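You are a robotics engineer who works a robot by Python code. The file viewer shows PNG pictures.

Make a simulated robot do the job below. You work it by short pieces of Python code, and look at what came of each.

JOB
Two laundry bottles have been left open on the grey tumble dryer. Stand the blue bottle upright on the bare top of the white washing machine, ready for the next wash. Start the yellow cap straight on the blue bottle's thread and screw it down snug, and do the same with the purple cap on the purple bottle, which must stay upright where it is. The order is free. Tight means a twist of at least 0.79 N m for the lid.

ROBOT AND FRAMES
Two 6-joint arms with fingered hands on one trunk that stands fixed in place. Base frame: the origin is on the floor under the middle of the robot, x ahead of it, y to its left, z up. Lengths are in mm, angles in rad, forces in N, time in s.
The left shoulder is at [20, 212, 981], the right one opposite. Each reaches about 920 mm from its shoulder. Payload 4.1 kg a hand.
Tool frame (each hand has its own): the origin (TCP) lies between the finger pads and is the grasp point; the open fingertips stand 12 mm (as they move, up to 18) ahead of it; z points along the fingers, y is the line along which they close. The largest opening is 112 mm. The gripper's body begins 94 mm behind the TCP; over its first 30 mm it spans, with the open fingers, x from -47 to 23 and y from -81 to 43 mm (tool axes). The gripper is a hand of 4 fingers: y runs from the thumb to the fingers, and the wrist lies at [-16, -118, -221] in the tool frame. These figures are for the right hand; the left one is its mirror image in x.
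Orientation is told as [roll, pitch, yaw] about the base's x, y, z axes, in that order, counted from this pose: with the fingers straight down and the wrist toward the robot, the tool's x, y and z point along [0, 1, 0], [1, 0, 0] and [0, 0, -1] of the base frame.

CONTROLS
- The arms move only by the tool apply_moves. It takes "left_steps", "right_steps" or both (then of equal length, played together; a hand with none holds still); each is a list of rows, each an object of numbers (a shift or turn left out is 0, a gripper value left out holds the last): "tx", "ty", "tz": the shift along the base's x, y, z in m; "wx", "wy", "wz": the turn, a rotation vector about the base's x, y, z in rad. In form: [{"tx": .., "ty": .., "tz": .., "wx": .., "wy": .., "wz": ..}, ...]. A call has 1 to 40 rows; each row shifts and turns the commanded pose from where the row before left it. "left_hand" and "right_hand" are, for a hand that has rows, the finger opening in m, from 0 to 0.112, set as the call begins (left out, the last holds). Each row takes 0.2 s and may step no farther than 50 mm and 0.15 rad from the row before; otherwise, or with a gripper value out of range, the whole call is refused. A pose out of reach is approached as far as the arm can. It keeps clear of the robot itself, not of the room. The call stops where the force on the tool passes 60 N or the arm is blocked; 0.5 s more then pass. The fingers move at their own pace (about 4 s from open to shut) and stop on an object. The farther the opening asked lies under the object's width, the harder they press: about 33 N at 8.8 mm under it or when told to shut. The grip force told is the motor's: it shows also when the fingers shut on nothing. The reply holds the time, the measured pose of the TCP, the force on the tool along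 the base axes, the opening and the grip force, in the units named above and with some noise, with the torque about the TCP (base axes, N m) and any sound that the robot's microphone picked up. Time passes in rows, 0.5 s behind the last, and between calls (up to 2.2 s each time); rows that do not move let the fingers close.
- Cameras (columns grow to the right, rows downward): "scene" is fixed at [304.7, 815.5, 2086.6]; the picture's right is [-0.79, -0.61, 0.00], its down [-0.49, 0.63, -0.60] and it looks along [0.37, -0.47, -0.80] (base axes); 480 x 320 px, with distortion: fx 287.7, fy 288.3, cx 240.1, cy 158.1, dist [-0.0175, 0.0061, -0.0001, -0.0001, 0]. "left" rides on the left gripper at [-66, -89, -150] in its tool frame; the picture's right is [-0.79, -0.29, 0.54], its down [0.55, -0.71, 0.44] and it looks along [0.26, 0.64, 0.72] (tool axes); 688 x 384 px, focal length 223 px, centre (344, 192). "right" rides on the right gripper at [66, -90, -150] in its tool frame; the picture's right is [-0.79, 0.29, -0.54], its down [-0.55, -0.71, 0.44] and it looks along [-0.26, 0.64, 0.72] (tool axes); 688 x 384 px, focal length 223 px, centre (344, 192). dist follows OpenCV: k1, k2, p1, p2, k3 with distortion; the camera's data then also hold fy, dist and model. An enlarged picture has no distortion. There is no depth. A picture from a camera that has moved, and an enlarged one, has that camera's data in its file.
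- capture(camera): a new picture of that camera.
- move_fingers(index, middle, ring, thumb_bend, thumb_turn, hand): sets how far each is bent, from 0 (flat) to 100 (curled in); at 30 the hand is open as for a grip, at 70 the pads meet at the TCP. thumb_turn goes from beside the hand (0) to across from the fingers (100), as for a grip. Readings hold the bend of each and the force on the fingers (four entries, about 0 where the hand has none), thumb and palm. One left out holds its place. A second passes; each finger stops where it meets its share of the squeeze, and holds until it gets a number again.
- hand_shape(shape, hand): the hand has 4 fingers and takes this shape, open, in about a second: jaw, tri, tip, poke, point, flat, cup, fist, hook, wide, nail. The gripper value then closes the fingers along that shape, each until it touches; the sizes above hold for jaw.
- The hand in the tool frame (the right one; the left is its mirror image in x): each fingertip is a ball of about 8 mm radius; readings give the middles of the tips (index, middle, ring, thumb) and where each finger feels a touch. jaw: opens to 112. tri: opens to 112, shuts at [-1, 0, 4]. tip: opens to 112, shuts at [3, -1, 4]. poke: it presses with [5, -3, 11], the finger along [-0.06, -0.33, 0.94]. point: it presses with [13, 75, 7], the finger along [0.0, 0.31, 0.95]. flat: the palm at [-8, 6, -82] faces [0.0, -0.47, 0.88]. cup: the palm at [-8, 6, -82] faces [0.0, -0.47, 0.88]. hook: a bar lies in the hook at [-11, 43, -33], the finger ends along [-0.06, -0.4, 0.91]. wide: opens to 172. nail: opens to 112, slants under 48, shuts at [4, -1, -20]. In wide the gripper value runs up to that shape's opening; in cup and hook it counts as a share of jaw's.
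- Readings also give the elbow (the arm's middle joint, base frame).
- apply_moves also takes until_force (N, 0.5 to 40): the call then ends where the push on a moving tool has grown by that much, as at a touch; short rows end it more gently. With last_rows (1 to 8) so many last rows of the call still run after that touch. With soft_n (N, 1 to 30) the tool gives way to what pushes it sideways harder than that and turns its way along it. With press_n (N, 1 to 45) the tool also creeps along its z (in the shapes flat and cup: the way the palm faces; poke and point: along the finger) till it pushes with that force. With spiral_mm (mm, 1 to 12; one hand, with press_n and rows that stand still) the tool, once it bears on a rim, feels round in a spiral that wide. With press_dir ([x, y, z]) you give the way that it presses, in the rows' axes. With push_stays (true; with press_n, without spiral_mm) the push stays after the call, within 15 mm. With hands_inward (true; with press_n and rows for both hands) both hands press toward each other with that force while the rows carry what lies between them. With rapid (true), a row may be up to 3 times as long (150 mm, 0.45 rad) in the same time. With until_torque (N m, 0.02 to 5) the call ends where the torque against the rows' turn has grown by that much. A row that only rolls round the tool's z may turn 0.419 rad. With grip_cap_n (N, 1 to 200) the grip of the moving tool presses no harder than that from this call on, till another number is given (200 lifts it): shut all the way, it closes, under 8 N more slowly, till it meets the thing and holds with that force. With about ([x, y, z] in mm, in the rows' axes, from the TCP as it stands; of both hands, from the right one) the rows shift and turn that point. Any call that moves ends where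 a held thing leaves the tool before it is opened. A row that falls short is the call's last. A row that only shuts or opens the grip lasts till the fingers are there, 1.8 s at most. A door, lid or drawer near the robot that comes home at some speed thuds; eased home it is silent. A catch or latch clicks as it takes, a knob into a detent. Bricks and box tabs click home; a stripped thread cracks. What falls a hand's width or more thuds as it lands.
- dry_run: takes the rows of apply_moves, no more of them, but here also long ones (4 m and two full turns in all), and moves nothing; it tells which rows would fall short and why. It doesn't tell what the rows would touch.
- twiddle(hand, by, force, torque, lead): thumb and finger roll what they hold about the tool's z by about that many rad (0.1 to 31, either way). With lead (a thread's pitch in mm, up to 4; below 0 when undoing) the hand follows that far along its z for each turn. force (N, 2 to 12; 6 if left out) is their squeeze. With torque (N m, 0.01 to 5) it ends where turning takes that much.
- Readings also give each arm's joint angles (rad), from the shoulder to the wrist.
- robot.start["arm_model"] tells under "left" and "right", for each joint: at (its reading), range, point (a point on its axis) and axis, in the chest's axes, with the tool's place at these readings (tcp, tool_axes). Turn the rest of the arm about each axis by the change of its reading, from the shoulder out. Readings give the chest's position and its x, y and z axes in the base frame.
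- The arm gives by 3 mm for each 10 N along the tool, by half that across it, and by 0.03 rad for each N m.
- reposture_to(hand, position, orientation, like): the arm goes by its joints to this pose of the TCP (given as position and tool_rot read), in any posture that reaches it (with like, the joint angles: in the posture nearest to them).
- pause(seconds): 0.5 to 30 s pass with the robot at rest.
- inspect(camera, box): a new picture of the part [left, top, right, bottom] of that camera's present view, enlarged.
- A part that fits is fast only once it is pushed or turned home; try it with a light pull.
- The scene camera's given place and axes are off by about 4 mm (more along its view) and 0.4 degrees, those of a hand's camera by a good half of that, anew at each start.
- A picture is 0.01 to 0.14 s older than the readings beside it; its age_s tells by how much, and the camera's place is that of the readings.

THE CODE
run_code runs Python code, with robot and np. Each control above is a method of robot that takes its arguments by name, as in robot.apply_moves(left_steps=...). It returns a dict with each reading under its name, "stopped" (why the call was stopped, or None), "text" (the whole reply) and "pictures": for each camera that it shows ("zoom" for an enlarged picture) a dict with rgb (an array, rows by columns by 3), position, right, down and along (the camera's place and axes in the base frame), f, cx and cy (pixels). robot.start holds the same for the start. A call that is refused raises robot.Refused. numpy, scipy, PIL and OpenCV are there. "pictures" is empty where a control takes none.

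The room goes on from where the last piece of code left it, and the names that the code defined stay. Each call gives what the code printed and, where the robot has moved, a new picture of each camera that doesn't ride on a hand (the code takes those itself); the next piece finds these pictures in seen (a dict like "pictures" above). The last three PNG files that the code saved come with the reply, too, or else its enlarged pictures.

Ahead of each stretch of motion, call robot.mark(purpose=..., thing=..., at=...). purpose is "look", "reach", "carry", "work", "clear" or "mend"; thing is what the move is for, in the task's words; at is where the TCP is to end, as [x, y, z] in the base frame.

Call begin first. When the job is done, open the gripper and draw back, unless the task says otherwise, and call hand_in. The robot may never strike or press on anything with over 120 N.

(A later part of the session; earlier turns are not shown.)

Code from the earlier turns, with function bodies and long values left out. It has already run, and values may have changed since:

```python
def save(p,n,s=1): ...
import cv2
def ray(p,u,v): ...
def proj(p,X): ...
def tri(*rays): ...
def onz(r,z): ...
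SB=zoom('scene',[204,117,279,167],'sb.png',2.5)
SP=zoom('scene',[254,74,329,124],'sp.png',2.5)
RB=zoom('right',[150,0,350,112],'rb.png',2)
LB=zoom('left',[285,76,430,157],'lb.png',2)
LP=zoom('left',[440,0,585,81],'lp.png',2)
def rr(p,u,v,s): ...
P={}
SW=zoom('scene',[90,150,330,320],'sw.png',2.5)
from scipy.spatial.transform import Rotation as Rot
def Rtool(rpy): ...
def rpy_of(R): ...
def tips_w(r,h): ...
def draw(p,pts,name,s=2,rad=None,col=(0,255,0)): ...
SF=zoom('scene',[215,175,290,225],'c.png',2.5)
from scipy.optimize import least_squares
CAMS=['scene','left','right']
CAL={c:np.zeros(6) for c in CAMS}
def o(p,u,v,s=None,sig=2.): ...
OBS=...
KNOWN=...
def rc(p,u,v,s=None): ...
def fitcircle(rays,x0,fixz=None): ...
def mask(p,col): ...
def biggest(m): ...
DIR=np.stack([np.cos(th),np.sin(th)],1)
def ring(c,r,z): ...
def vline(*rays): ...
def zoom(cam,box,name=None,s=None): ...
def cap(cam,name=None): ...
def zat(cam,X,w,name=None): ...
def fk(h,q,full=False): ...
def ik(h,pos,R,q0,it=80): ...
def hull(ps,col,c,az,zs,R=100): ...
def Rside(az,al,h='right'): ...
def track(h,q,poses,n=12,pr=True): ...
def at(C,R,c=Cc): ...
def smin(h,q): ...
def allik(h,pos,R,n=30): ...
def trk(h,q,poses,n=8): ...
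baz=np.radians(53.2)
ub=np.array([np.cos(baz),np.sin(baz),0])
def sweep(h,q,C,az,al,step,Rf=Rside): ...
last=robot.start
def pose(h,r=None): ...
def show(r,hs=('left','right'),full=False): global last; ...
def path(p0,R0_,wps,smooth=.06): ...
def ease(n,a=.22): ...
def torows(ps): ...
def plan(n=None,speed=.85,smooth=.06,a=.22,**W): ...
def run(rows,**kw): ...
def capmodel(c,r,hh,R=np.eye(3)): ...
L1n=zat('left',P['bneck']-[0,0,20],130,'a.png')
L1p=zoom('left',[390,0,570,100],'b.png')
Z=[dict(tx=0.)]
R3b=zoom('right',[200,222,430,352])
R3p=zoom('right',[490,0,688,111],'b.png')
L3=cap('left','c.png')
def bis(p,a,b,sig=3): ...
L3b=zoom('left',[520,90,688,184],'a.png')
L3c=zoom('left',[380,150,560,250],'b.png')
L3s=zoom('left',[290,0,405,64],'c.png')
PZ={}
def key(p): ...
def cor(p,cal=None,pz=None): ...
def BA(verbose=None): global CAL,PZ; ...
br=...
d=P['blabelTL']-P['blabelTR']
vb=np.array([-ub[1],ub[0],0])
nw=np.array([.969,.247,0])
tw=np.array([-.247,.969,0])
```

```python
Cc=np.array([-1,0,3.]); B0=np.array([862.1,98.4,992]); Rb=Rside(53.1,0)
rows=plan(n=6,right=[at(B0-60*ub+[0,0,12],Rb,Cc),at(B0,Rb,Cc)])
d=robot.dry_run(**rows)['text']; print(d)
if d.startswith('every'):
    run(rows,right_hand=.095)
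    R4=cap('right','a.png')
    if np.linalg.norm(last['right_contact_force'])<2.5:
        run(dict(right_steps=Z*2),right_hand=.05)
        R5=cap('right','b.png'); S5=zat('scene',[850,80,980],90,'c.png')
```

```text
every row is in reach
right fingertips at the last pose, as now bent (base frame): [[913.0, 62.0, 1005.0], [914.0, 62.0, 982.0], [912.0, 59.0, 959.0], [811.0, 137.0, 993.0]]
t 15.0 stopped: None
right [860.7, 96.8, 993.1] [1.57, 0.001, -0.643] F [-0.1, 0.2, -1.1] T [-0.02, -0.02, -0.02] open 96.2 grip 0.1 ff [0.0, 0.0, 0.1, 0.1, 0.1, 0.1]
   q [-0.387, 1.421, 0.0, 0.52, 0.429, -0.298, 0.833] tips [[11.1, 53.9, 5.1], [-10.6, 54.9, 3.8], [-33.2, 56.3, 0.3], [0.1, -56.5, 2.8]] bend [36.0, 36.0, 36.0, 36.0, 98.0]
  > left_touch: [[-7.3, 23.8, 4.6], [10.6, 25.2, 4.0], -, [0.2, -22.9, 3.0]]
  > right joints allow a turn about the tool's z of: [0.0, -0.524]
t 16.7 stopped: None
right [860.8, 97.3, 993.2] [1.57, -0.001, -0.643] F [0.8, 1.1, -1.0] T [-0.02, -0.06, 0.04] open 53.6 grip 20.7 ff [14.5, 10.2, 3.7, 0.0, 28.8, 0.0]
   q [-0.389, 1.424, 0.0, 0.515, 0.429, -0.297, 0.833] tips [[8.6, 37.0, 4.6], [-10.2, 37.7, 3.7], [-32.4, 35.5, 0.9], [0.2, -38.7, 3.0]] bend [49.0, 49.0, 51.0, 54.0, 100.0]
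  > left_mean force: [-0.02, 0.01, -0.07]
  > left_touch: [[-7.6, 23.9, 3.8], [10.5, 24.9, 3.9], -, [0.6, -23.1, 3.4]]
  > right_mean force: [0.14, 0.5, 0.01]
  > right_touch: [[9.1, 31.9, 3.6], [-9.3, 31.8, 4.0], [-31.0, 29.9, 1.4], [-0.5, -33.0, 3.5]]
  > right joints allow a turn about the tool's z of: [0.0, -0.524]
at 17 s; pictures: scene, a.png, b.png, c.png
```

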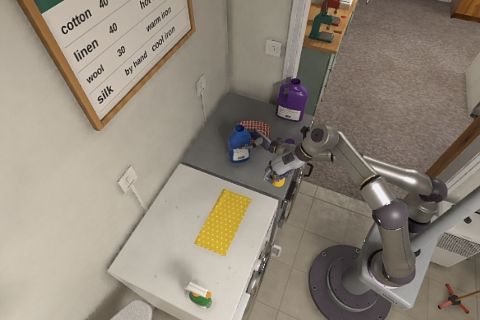

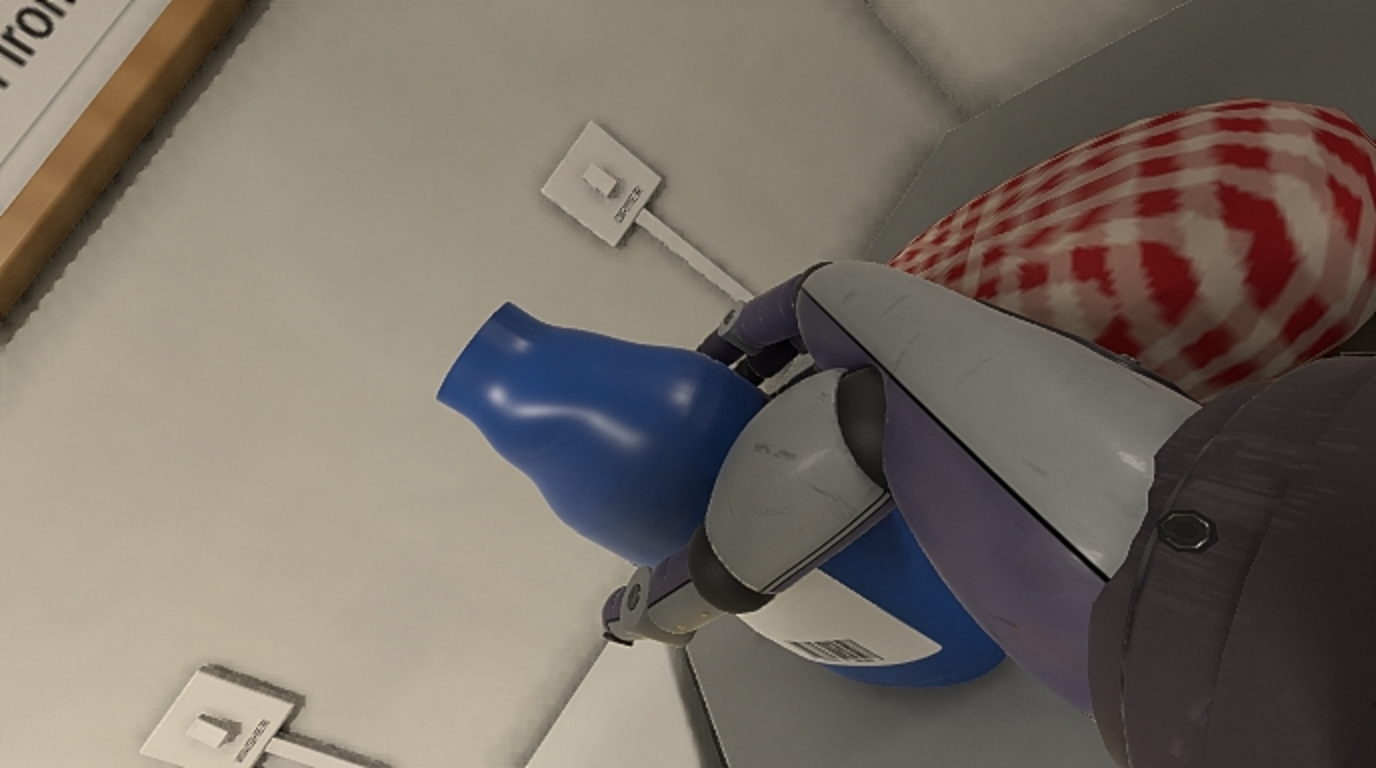

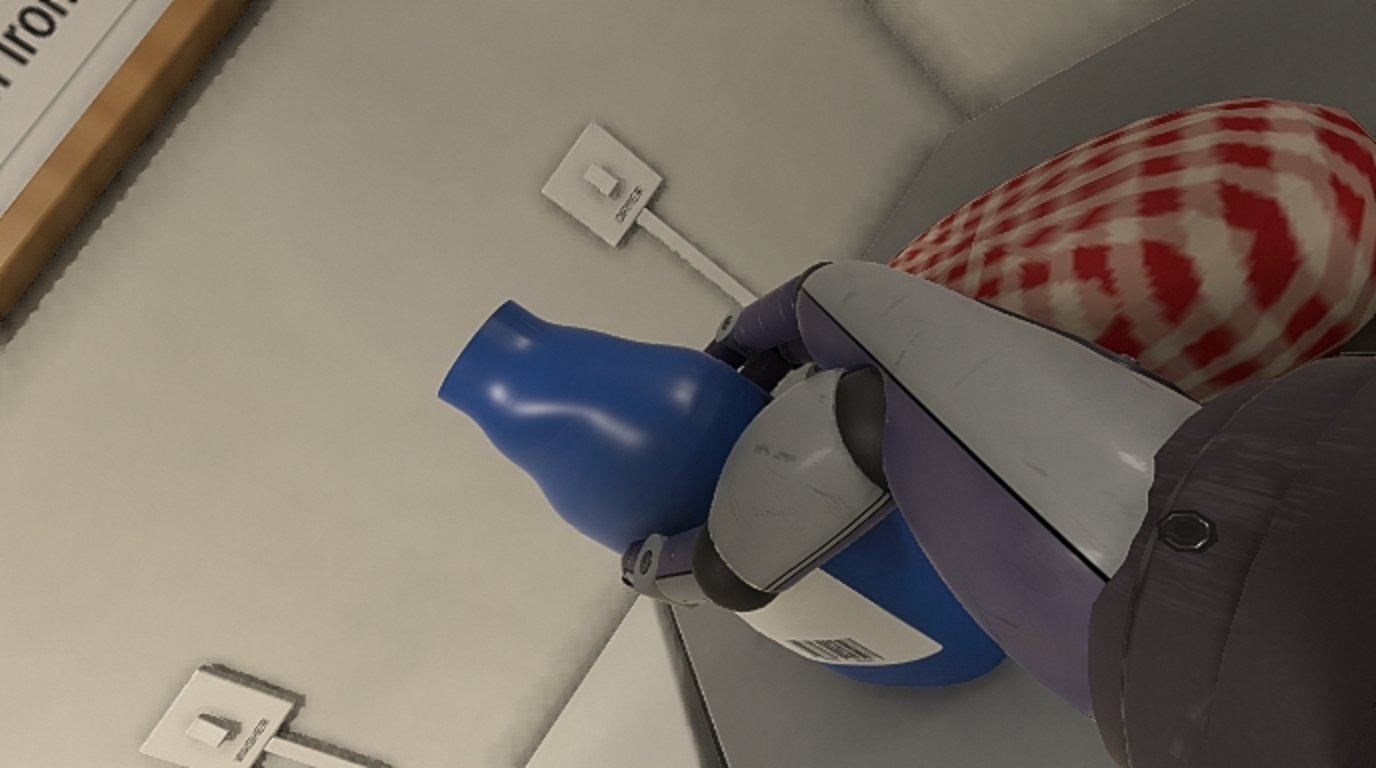

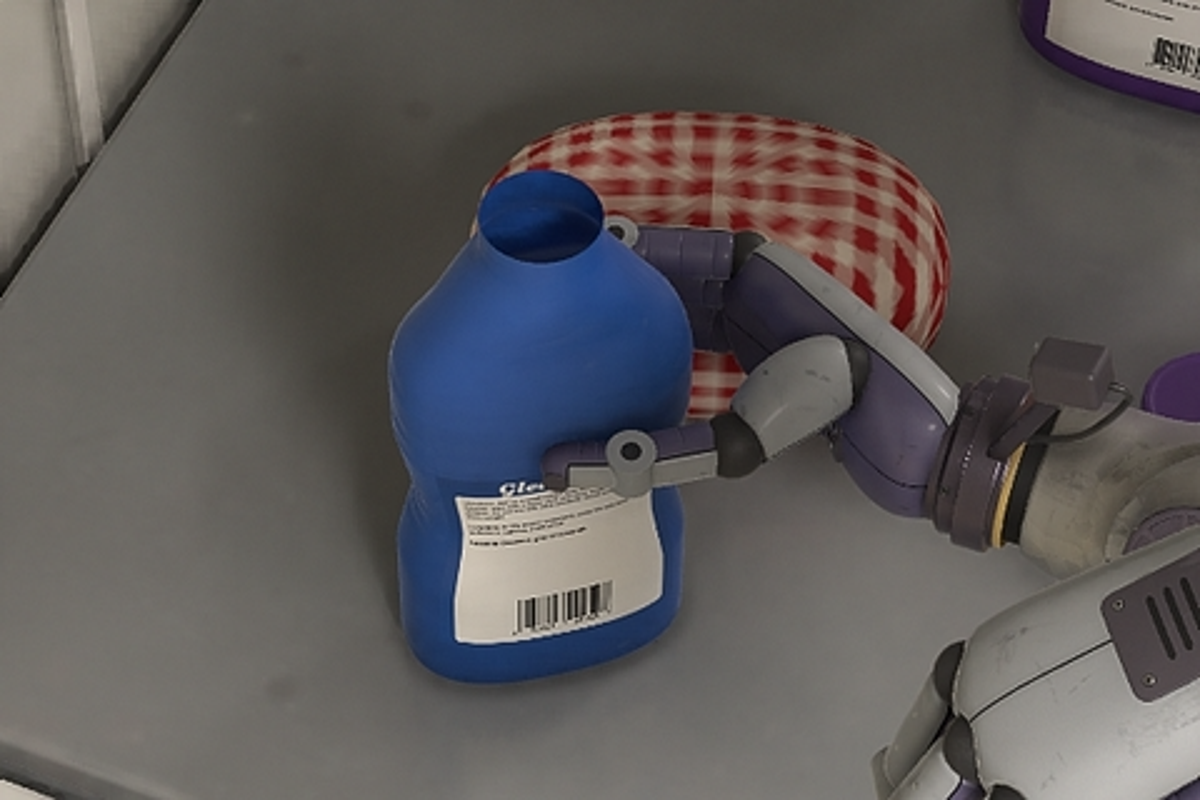

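```python
R5n=zat('right',[862,98,1060],200)
pg,Rg=pose('right'); neck_t=Rg.T@(np.array([862.1,98.4,1086.1])-pg); print(neck_t)
B1=652*nw+142*tw; B1[2]=992; Rb1=Rside(104.3,0); print(B1)
rows=plan(n=18,smooth=.04,right=[at(B0+[-3,-1,22],Rb,Cc),at(B0+[-40,12,30],Rside(58,0),Cc),at(B1+[10,-8,30],Rside(103,0),Cc),at(B1+[0,0,12],Rb1,Cc)])
d=robot.dry_run(**rows)['text']; print(d)
if d.startswith('every'):
    robot.mark(purpose='carry',thing='blue bottle',at=[float(x) for x in B1])
    run(rows)
    R6=cap('right','a.png'); S6=zat('scene',B1-[0,0,20],110,'b.png'); L6=cap('left','c.png')
```

```text
[92.90086501  0.47373159  1.58583043]
[596.714 298.642 992.   ]
every row is in reach
right fingertips at the last pose, as now bent (base frame): [[632.0, 309.0, 1014.0], [632.0, 308.0, 994.0], [631.0, 304.0, 973.0], [558.0, 289.0, 1005.0]]
t 20.7 stopped: None
right [597.5, 296.6, 1005.5] [1.571, 0.0, 0.244] F [-0.4, -0.5, -8.7] T [-0.04, 0.03, 0.0] open 55.8 grip 22.5 ff [10.7, 9.2, 2.6, 0.0, 22.3, 0.1]
   q [-0.527, 1.164, 0.0, 1.435, -0.833, -0.84, 1.843] tips [[9.2, 36.3, 4.8], [-10.2, 37.7, 3.7], [-32.4, 35.5, 0.9], [0.2, -38.7, 3.0]] bend [49.0, 49.0, 51.0, 52.0, 100.0]
  > left_touch: [[-8.7, 24.6, 5.1], [9.5, 24.2, 3.9], -, [0.8, -22.6, 3.1]]
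  > right_touch: [[8.6, 31.5, 3.9], [-9.9, 31.8, 4.6], [-30.8, 28.6, 1.5], [-0.5, -33.3, 3.0]]
  > right joints allow a turn about the tool's z of: [0.524, -1.047]
at 21 s; pictures: scene, a.png, b.png, c.png
```

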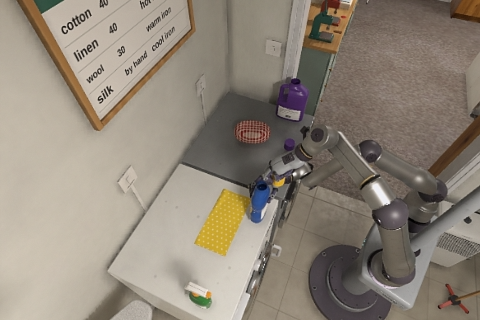

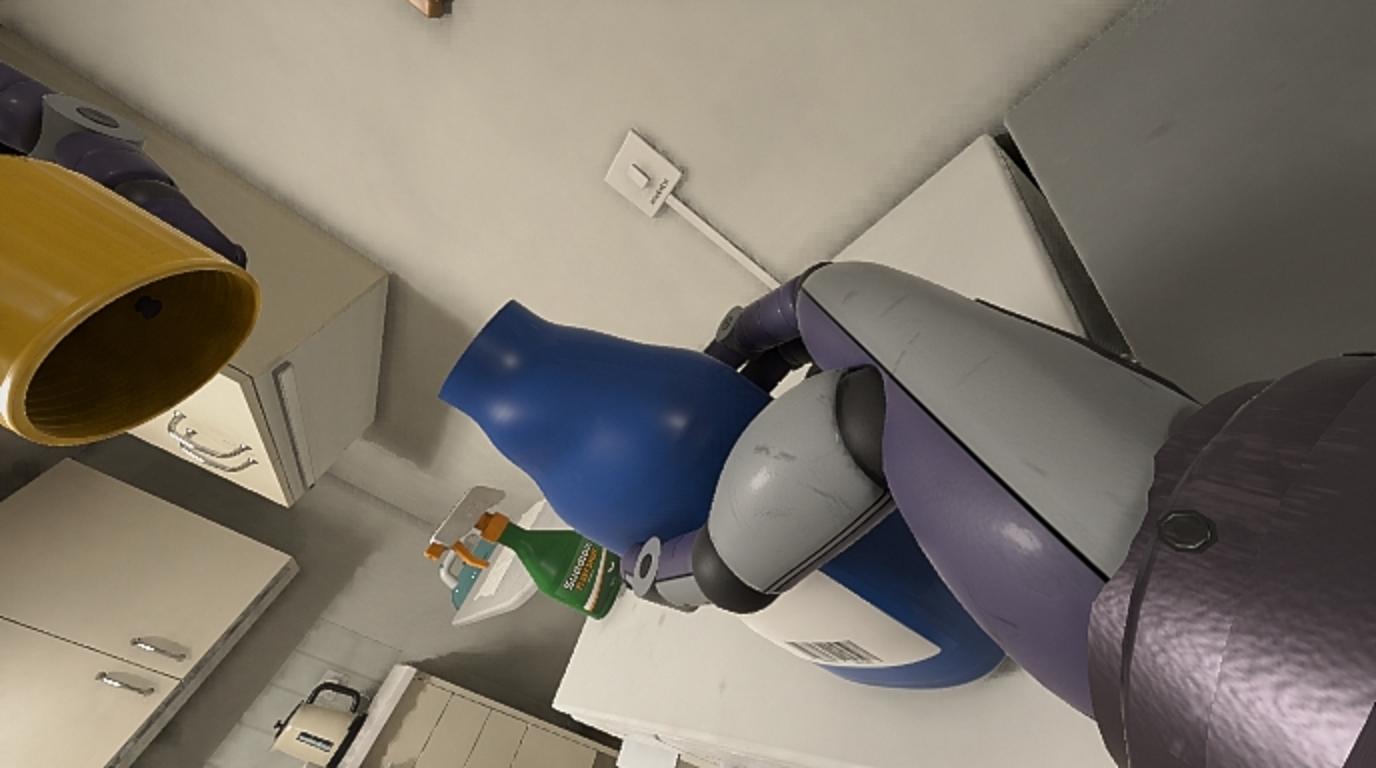

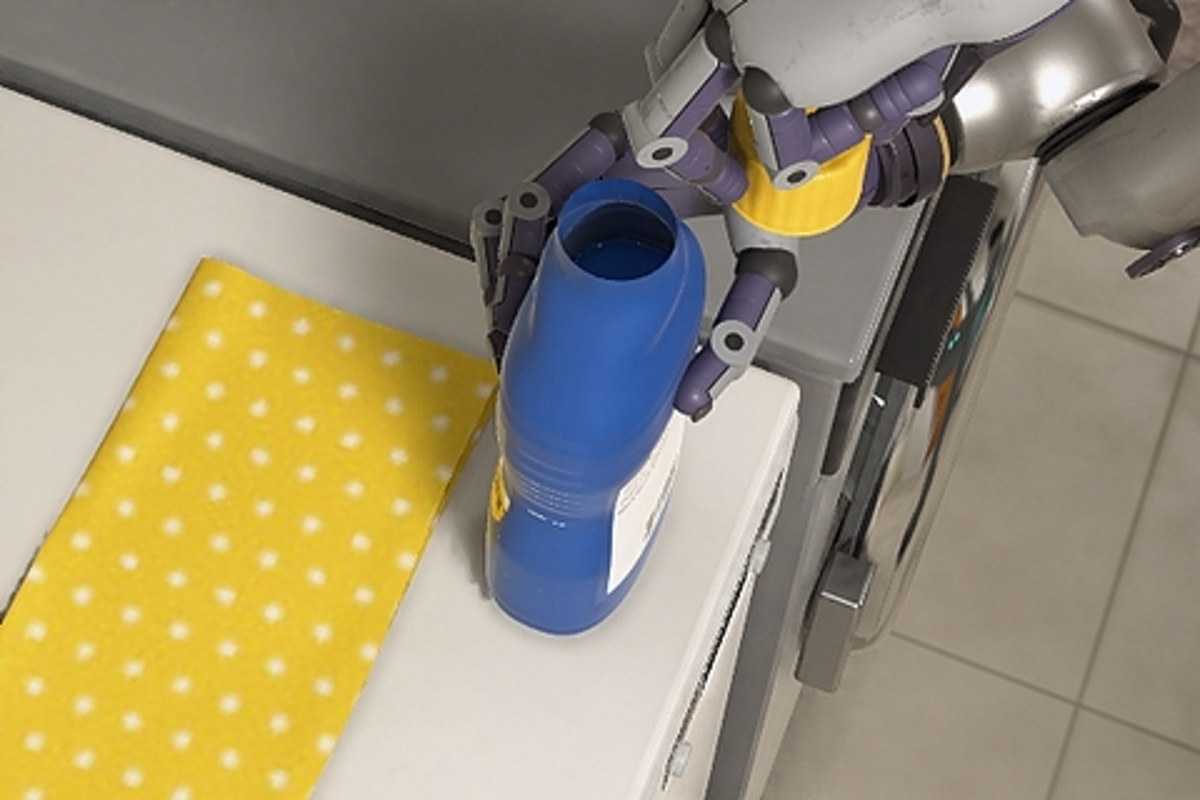

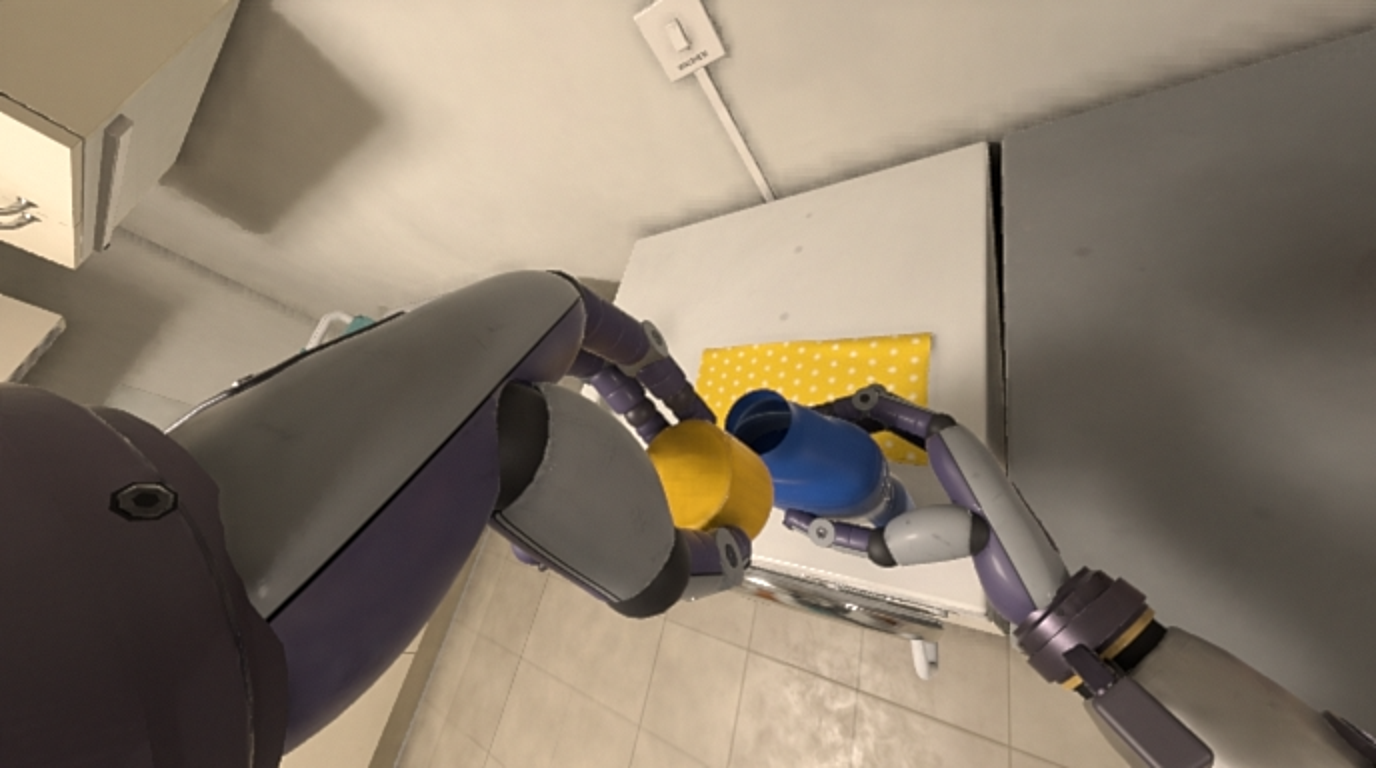

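```python
run(dict(right_steps=[dict(tz=-.004)]*2+[dict(tz=-.002)]*6),until_force=7)
R7=zoom('right',[0,60,320,238],'a.png'); S7=zat('scene',[575,285,1110],70,'b.png'); L7=zoom('left',[290,180,470,280],'c.png')
p_,R_=pose('right'); print(p_+R_@neck_t)
```

```text
t 22.7 stopped: stopped in row 7 (right hand): the force on the tool changed by as much as was asked; the commanded pose now lies on the row's line, as far along as the tool got
right [598.1, 295.5, 993.9] [1.574, -0.01, 0.244] F [0.4, 0.8, -3.8] T [-0.04, -0.09, 0.02] open 56.1 grip 21.8 ff [11.2, 8.3, 2.3, 0.0, 21.7, 0.0]
   q [-0.52, 1.185, 0.0, 1.433, -0.829, -0.859, 1.822] tips [[9.2, 36.3, 4.8], [-10.7, 36.3, 4.7], [-30.3, 35.4, -0.8], [1.4, -39.1, 2.8]] bend [49.0, 49.0, 51.0, 52.0, 99.0]
  > left_touch: [[-7.1, 25.0, 4.2], [9.5, 24.3, 3.8], -, [0.3, -22.6, 2.6]]
  > right_touch: [[9.9, 31.8, 3.7], [-9.8, 30.7, 4.2], [-31.4, 28.9, 0.6], [0.7, -34.3, 2.9]]
  > right joints allow a turn about the tool's z of: [0.524, -1.047]
  > stopped in row 7 (right hand): the force on the tool changed by as much as was asked; the commanded pose now lies on the row's line, as far along as the tool got
[ 597.34694501  296.64003987 1086.80556074]
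at 23 s; pictures: scene, a.png, b.png, c.png
```

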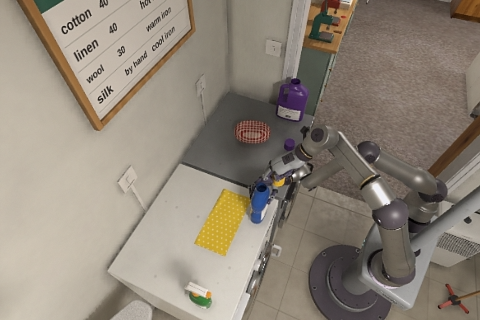

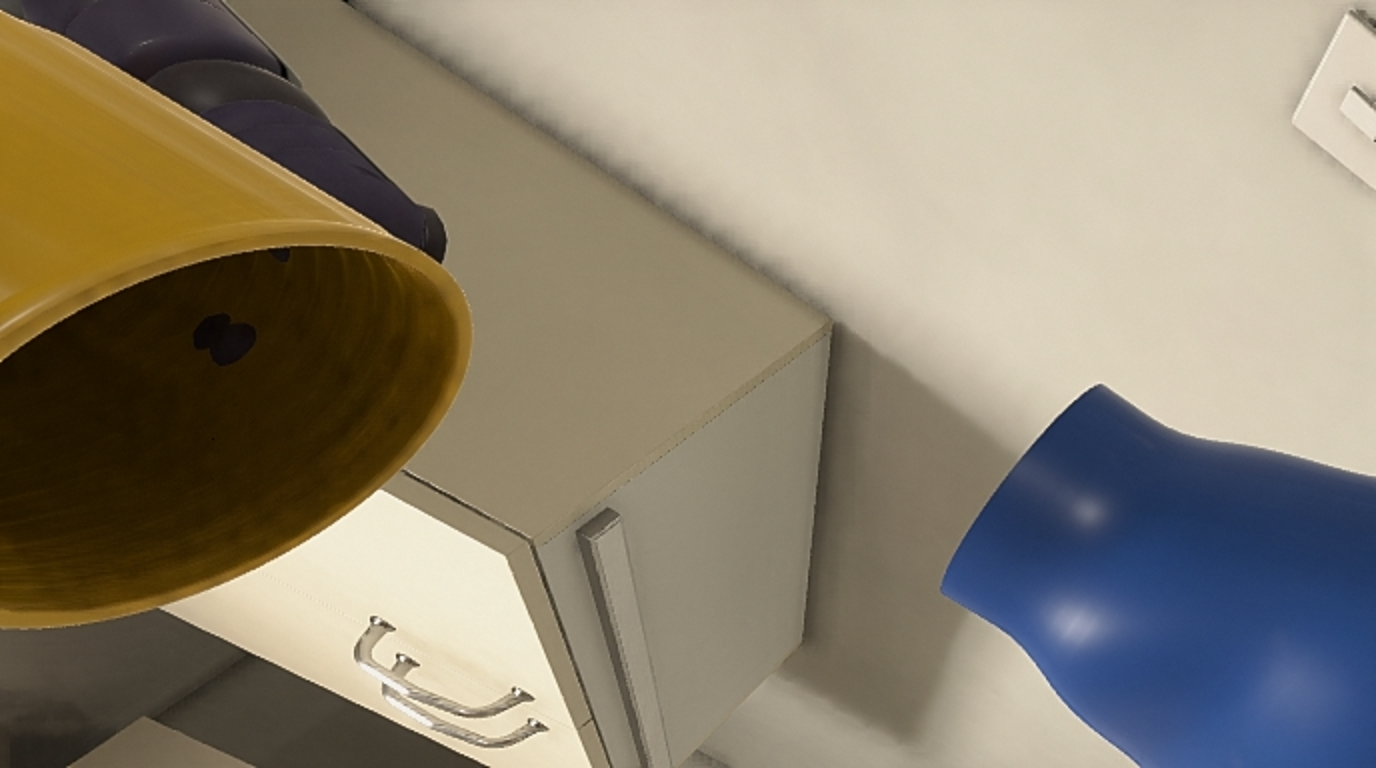

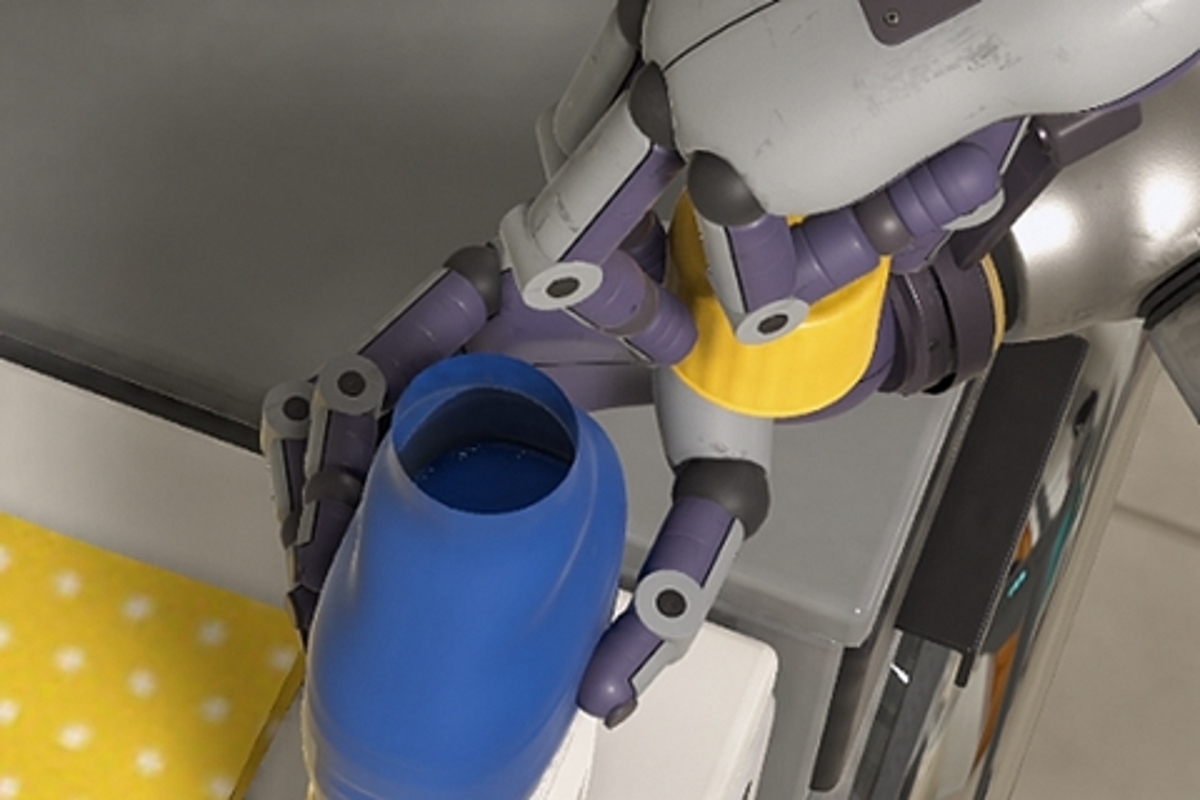

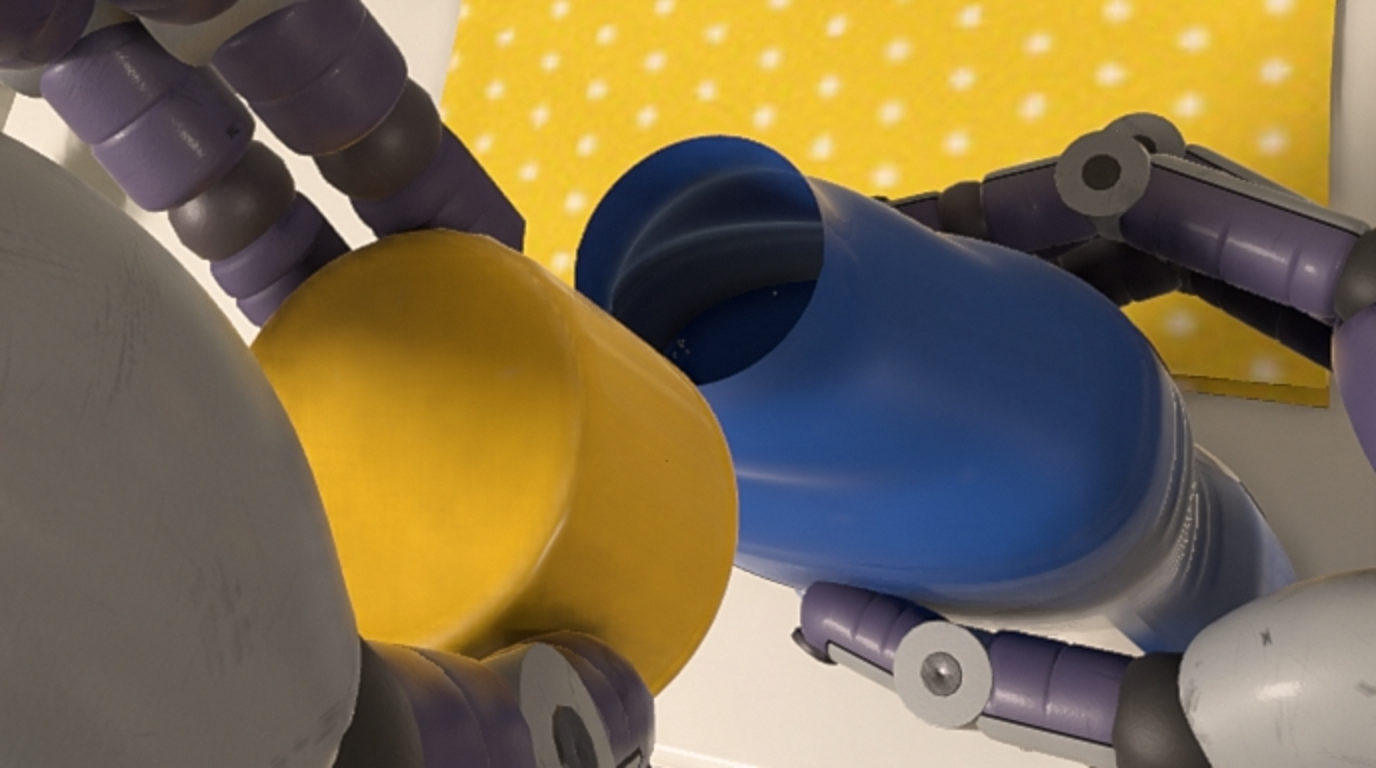

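```python
nr=[rc(S7,*q) for q in [(391,435),(578,433),(484,353),(484,515)]]+[rc(L7,*q) for q in [(720,135),(825,236),(575,275),(700,384)]]+[rc(R7,*q) for q in [(1100,383),(941,591),(1008,473)]]
def d_circle(rays,c,r,R=np.eye(3)):
    t=np.linspace(0,2*np.pi,720); X=np.array(c)+np.c_[r*np.cos(t),r*np.sin(t),0*t]@R.T
    return [np.linalg.norm(np.cross(X-o_,d),axis=1).min() for o_,d in rays]
def sil_res(p,pts,M):
    q=cor(p); s=2.5 if p['cam']=='scene' else 2
    h=(proj(q,M)@DIR.T).max(0); sc=((M.mean(0)-q['position'])@q['along'])/q['f']
    return ((np.array(pts)/s)@DIR.T-h).max(1)*sc
def fit_ring(obs,c0,r):
    s=least_squares(lambda x:np.concatenate([sil_res(p,pts,ring(x,r if r else x[3],x[2])) for p,pts in obs]),c0)
    print('ring',s.x.round(2),s.fun.round(1)); return s.x
def fit_cap(obs,c0,r,hh,tilt_sig=.1):
    def f(x):
        M=capmodel(x[:3],r,hh,Rot.from_rotvec([x[3],x[4],0]).as_matrix())
        return np.r_[np.concatenate([sil_res(p,pts,M) for p,pts in obs]),x[3:]/tilt_sig*.3]
    s=least_squares(f,[*c0,0,0],x_scale=[1,1,1,.03,.03]); print('cap',s.x[:3].round(2),'tilt deg',np.degrees(s.x[3:]).round(1),s.fun.round(1)); return s.x
N1=fit_ring([(S7,[(391,435),(578,433),(484,353),(484,515)]),(L7,[(720,135),(825,236),(575,275),(700,384)]),(R7,[(1100,383),(941,591),(1008,473)])],[597,297,1086],21.85)
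capL=[(738,510),(656,696),(720,603),(640,338),(560,277),(440,229),(300,285)]
x=fit_cap([(R7,[(472,330),(400,472),(160,609),(20,630),(300,190),(100,56)]),(S7,[(778,418),(700,395),(860,378),(886,280),(669,270)]),(L7,capL)],[548,263,1143],24.5,36.6)
pl,Rl=pose('left'); print('cap bottom in tool',Rl.T@(x[:3]-pl))
x2=fit_cap([(L7,capL)],[548,263,1143],24.5,36.6,.001); print(Rl.T@(x2[:3]-pl))
```

```text
ring [ 598.02  296.18 1086.25] [-0.   0.4  0.2  0.1  0.6  0.5 -0.2 -0.9 -0.6  0.9 -0.8]
cap [ 547.88  263.66 1143.63] tilt deg [-1.9 -0.2] [ 0.4  0.4  0.6  0.8 -1.2  0.3 -0.2 -0.5  0.5  0.3 -1.8  0.2 -0.6 -0.3
  1.   1.5  0.9  0.7 -0.1 -0. ]
cap bottom in tool [ 0.69956631  0.67363542 25.4722758 ]
cap [ 549.05  264.13 1143.98] tilt deg [0. 0.] [-0.1  0.1 -0.1  0.   0.3 -0.3  0.1  0.   0. ]
[ 0.0743491   1.77631385 25.12470933]
at 23 s; pictures: none, as the robot has not moved
```

```python
capt=np.array([.5,1.2,25.3]); Rl1=Rtool([0,0,1.45])
tgt=at(N1+[0,0,6],Rl1,capt)
rows=plan(n=7,left=[(tgt[0]+[-6,-4,22],Rtool([0,0,1.3])),tgt])
rows['right_steps']=[dict(tz=-.0008/7)]*7
d=robot.dry_run(**rows)['text']; print(d)
if d.startswith('every'):
    robot.mark(purpose='carry',thing='yellow cap',at=[float(x) for x in tgt[0]-[0,0,12]])
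    run(rows)
    R8=zat('right',N1+[0,0,15],200,'a.png'); S8=zat('scene',N1+[0,0,10],60,'b.png'); L8=zoom('left',[290,190,470,290],'c.png')
```

```text
every row is in reach
left fingertips at the last pose, as now bent (base frame): [[611.0, 322.0, 1114.0], [591.0, 325.0, 1114.0], [567.0, 274.0, 1181.0], [595.0, 266.0, 1115.0]]
right fingertips at the last pose, as now bent (base frame): [[631.0, 309.0, 1002.0], [631.0, 308.0, 982.0], [631.0, 304.0, 962.0], [558.0, 289.0, 994.0]]
t 24.4 stopped: None
left [596.1, 294.6, 1130.4] [-0.011, -0.008, 1.451] F [-4.0, -6.3, 27.9] T [0.16, 0.01, -0.04] open 43.1 grip 19.8 ff [10.2, 10.1, 0.0, 0.1, 21.5, 0.1]
   q [-0.346, 0.768, 0.0, 0.785, -0.991, 1.789, 1.656] tips [[-8.0, 24.1, 2.7], [11.1, 26.8, 2.3], [28.3, -23.6, -62.7], [3.9, -32.1, 2.3]] bend [59.0, 57.0, 100.0, 56.0, 100.0]
right [598.3, 295.4, 993.4] [1.573, -0.005, 0.24] F [5.3, 5.3, -3.8] T [-0.1, 0.1, 0.01] open 56.0 grip 22.3 ff [12.5, 10.5, 3.5, 0.1, 20.2, 0.1]
   q [-0.52, 1.187, 0.0, 1.428, -0.829, -0.855, 1.827] tips [[8.6, 37.4, 4.9], [-10.7, 37.0, 5.2], [-32.0, 35.0, 0.4], [1.4, -39.1, 2.8]] bend [49.0, 49.0, 51.0, 52.0, 99.0]
  > left_touch: [[-6.7, 19.3, 4.2], [10.1, 21.7, 3.1], -, [5.2, -27.0, 2.0]]
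  > right_touch: [[9.7, 33.9, 3.8], [-10.1, 32.0, 4.6], [-30.6, 30.0, 1.6], [1.4, -33.3, 2.9]]
  > left joints allow a turn about the tool's z of: [2.269, 0.0]
  > right joints allow a turn about the tool's z of: [0.524, -1.047]
at 24 s; pictures: scene, a.png, b.png, c.png
```

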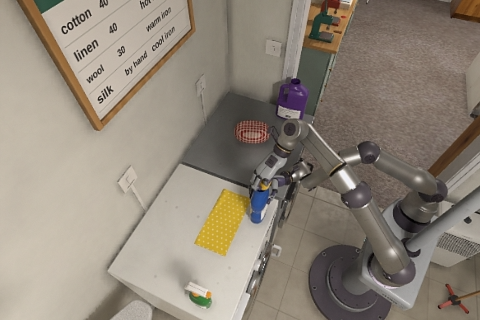

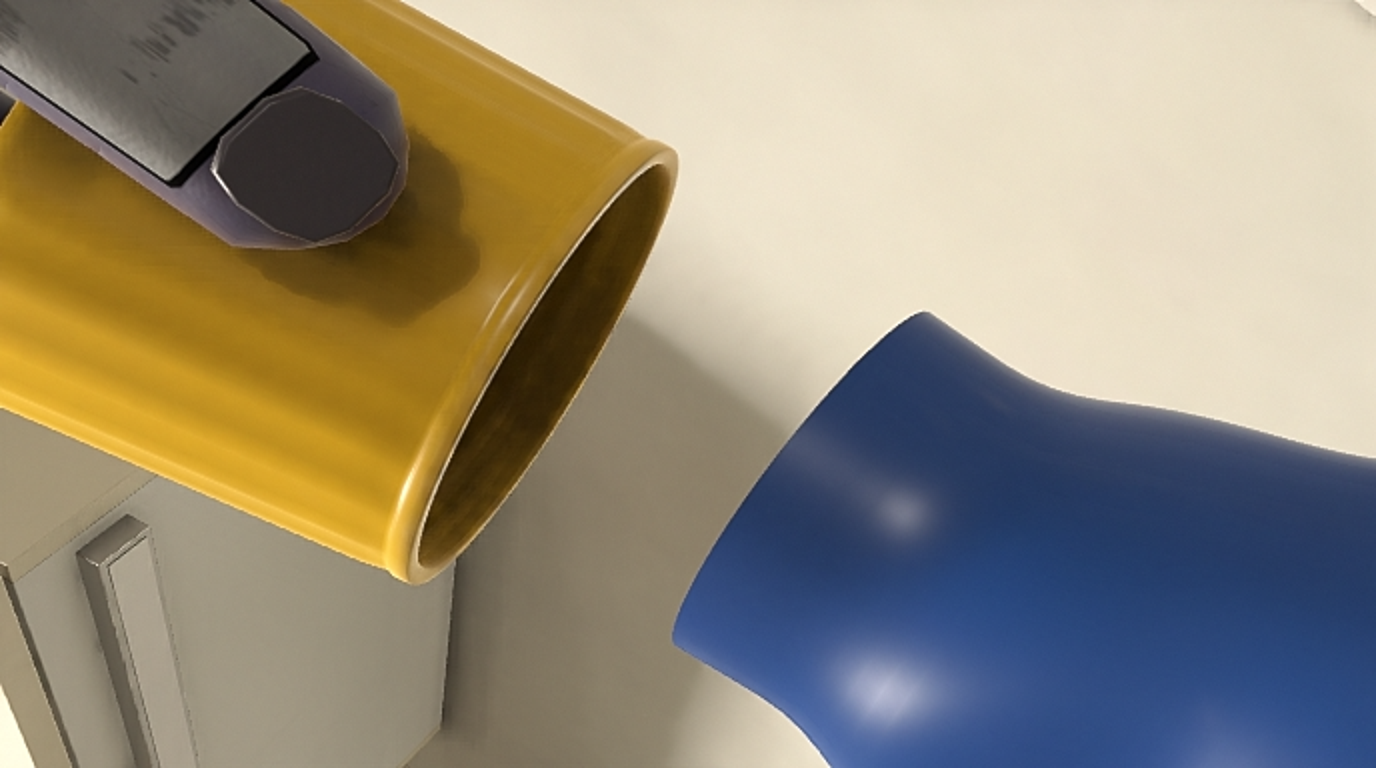

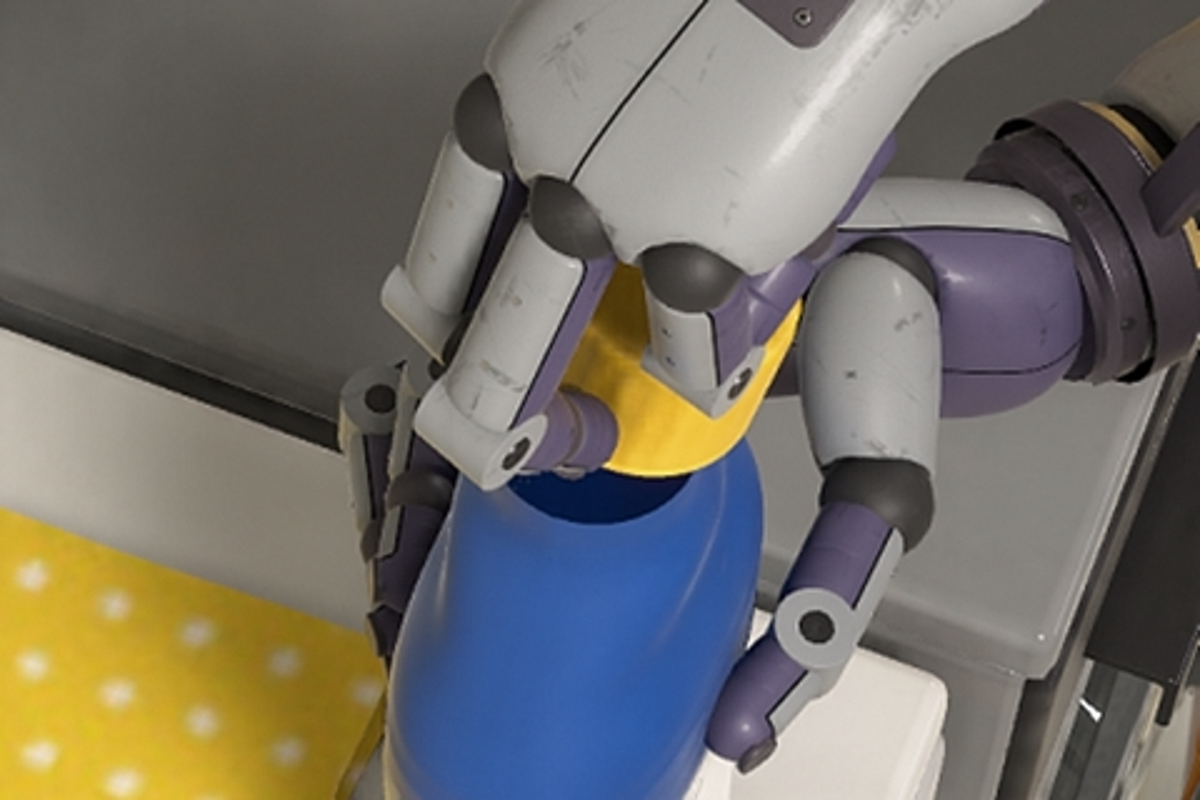

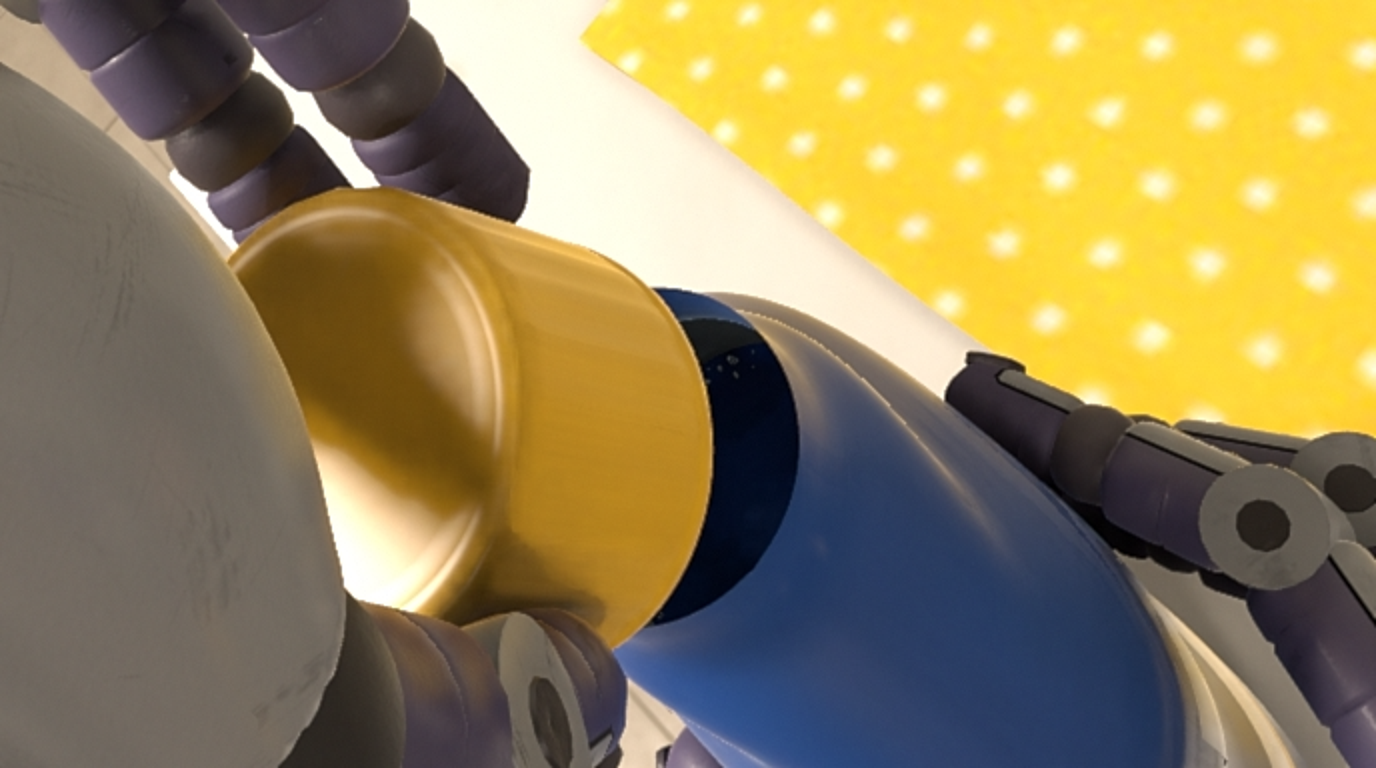

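```python
N8=fit_ring([(S8,[(600,524),(540,510),(665,503)]),(L8,[(799,440),(752,572),(700,610),(750,322),(672,288)]),(R8,[(925,311),(672,638),(775,456)])],[597,297,1086],21.85)
x8=fit_cap([(R8,[(679,165),(415,585),(575,410),(640,290),(490,526),(410,3),(630,131),(3,409),(380,566)]),(S8,[(660,476),(730,448),(790,345)]),(L8,[(713,450),(690,342),(680,575),(620,643),(570,243),(440,200),(360,186),(260,228)])],[596,294,1110],24.3,36.6)
pl,Rl=pose('left'); print(Rl.T@(x8[:3]-pl), tgt[0])
```

```text
ring [ 599.3   298.88 1087.87] [-0.4 -0.6 -0.1  0.4  0.2 -0.4  0.7  0.3 -0.6  1.5 -0.9]
cap [ 593.16  295.22 1111.28] tilt deg [ 4.3 -9.1] [-0.3  1.4 -0.1 -0.1 -0.2 -0.6 -1.4  1.1  0.9 -1.6 -0.5  0.2  1.2  1.4
  0.6 -0.   1.   1.   0.3 -0.4  0.2 -0.5]
[ 3.2077913   0.11497264 19.08812519] [ 598.36790923  294.9252866  1117.54502054]
at 24 s; pictures: none, as the robot has not moved
```

```python
robot.mark(purpose='mend',thing='yellow cap',at=[598,295,1142])
run(dict(left_steps=[dict(tz=.008)]*3)); show(last,['right'])
R9=zat('right',N1+[0,0,25],230,'a.png'); S9=zat('scene',N1+[0,0,10],60,'b.png'); L9=zoom('left',[290,190,470,290],'c.png')
```

```text
t 25.4 stopped: None
left [597.8, 294.1, 1141.0] [0.001, -0.002, 1.449] F [0.1, 0.9, 0.6] T [0.0, 0.0, 0.0] open 41.8 grip 19.9 ff [9.0, 9.1, 0.0, 0.0, 17.3, 0.0]
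   q [-0.347, 0.866, 0.0, 0.541, -1.016, 1.876, 1.524] tips [[-7.6, 26.9, 4.6], [10.9, 27.7, 2.8], [28.3, -23.6, -62.7], [0.4, -30.7, 2.6]] bend [56.0, 56.0, 100.0, 56.0, 100.0]
  > left_touch: [[-6.6, 22.4, 5.3], [9.6, 23.0, 4.1], -, [1.8, -24.5, 3.1]]
  > right_touch: [[9.2, 31.8, 4.4], [-10.5, 32.3, 4.2], [-30.4, 29.5, 0.7], [0.7, -33.0, 2.1]]
  > left joints allow a turn about the tool's z of: [2.094, 0.0]
t 25.4 stopped: None
right [596.7, 295.3, 994.1] [1.572, -0.007, 0.243] F [-0.7, 0.4, -1.3] T [-0.09, -0.02, -0.02] open 56.0 grip 22.2 ff [10.3, 9.3, 2.9, 0.0, 22.9, 0.0]
   q [-0.52, 1.183, 0.0, 1.436, -0.827, -0.859, 1.822] tips [[8.6, 37.4, 4.9], [-11.1, 36.6, 4.3], [-32.0, 35.0, 0.4], [1.4, -39.1, 2.8]] bend [49.0, 49.0, 51.0, 52.0, 100.0]
  > left_touch: [[-6.6, 22.4, 5.3], [9.6, 23.0, 4.1], -, [1.8, -24.5, 3.1]]
  > right_touch: [[9.2, 31.8, 4.4], [-10.5, 32.3, 4.2], [-30.4, 29.5, 0.7], [0.7, -33.0, 2.1]]
  > left joints allow a turn about the tool's z of: [2.094, 0.0]
at 25 s; pictures: scene, a.png, b.png, c.png
```

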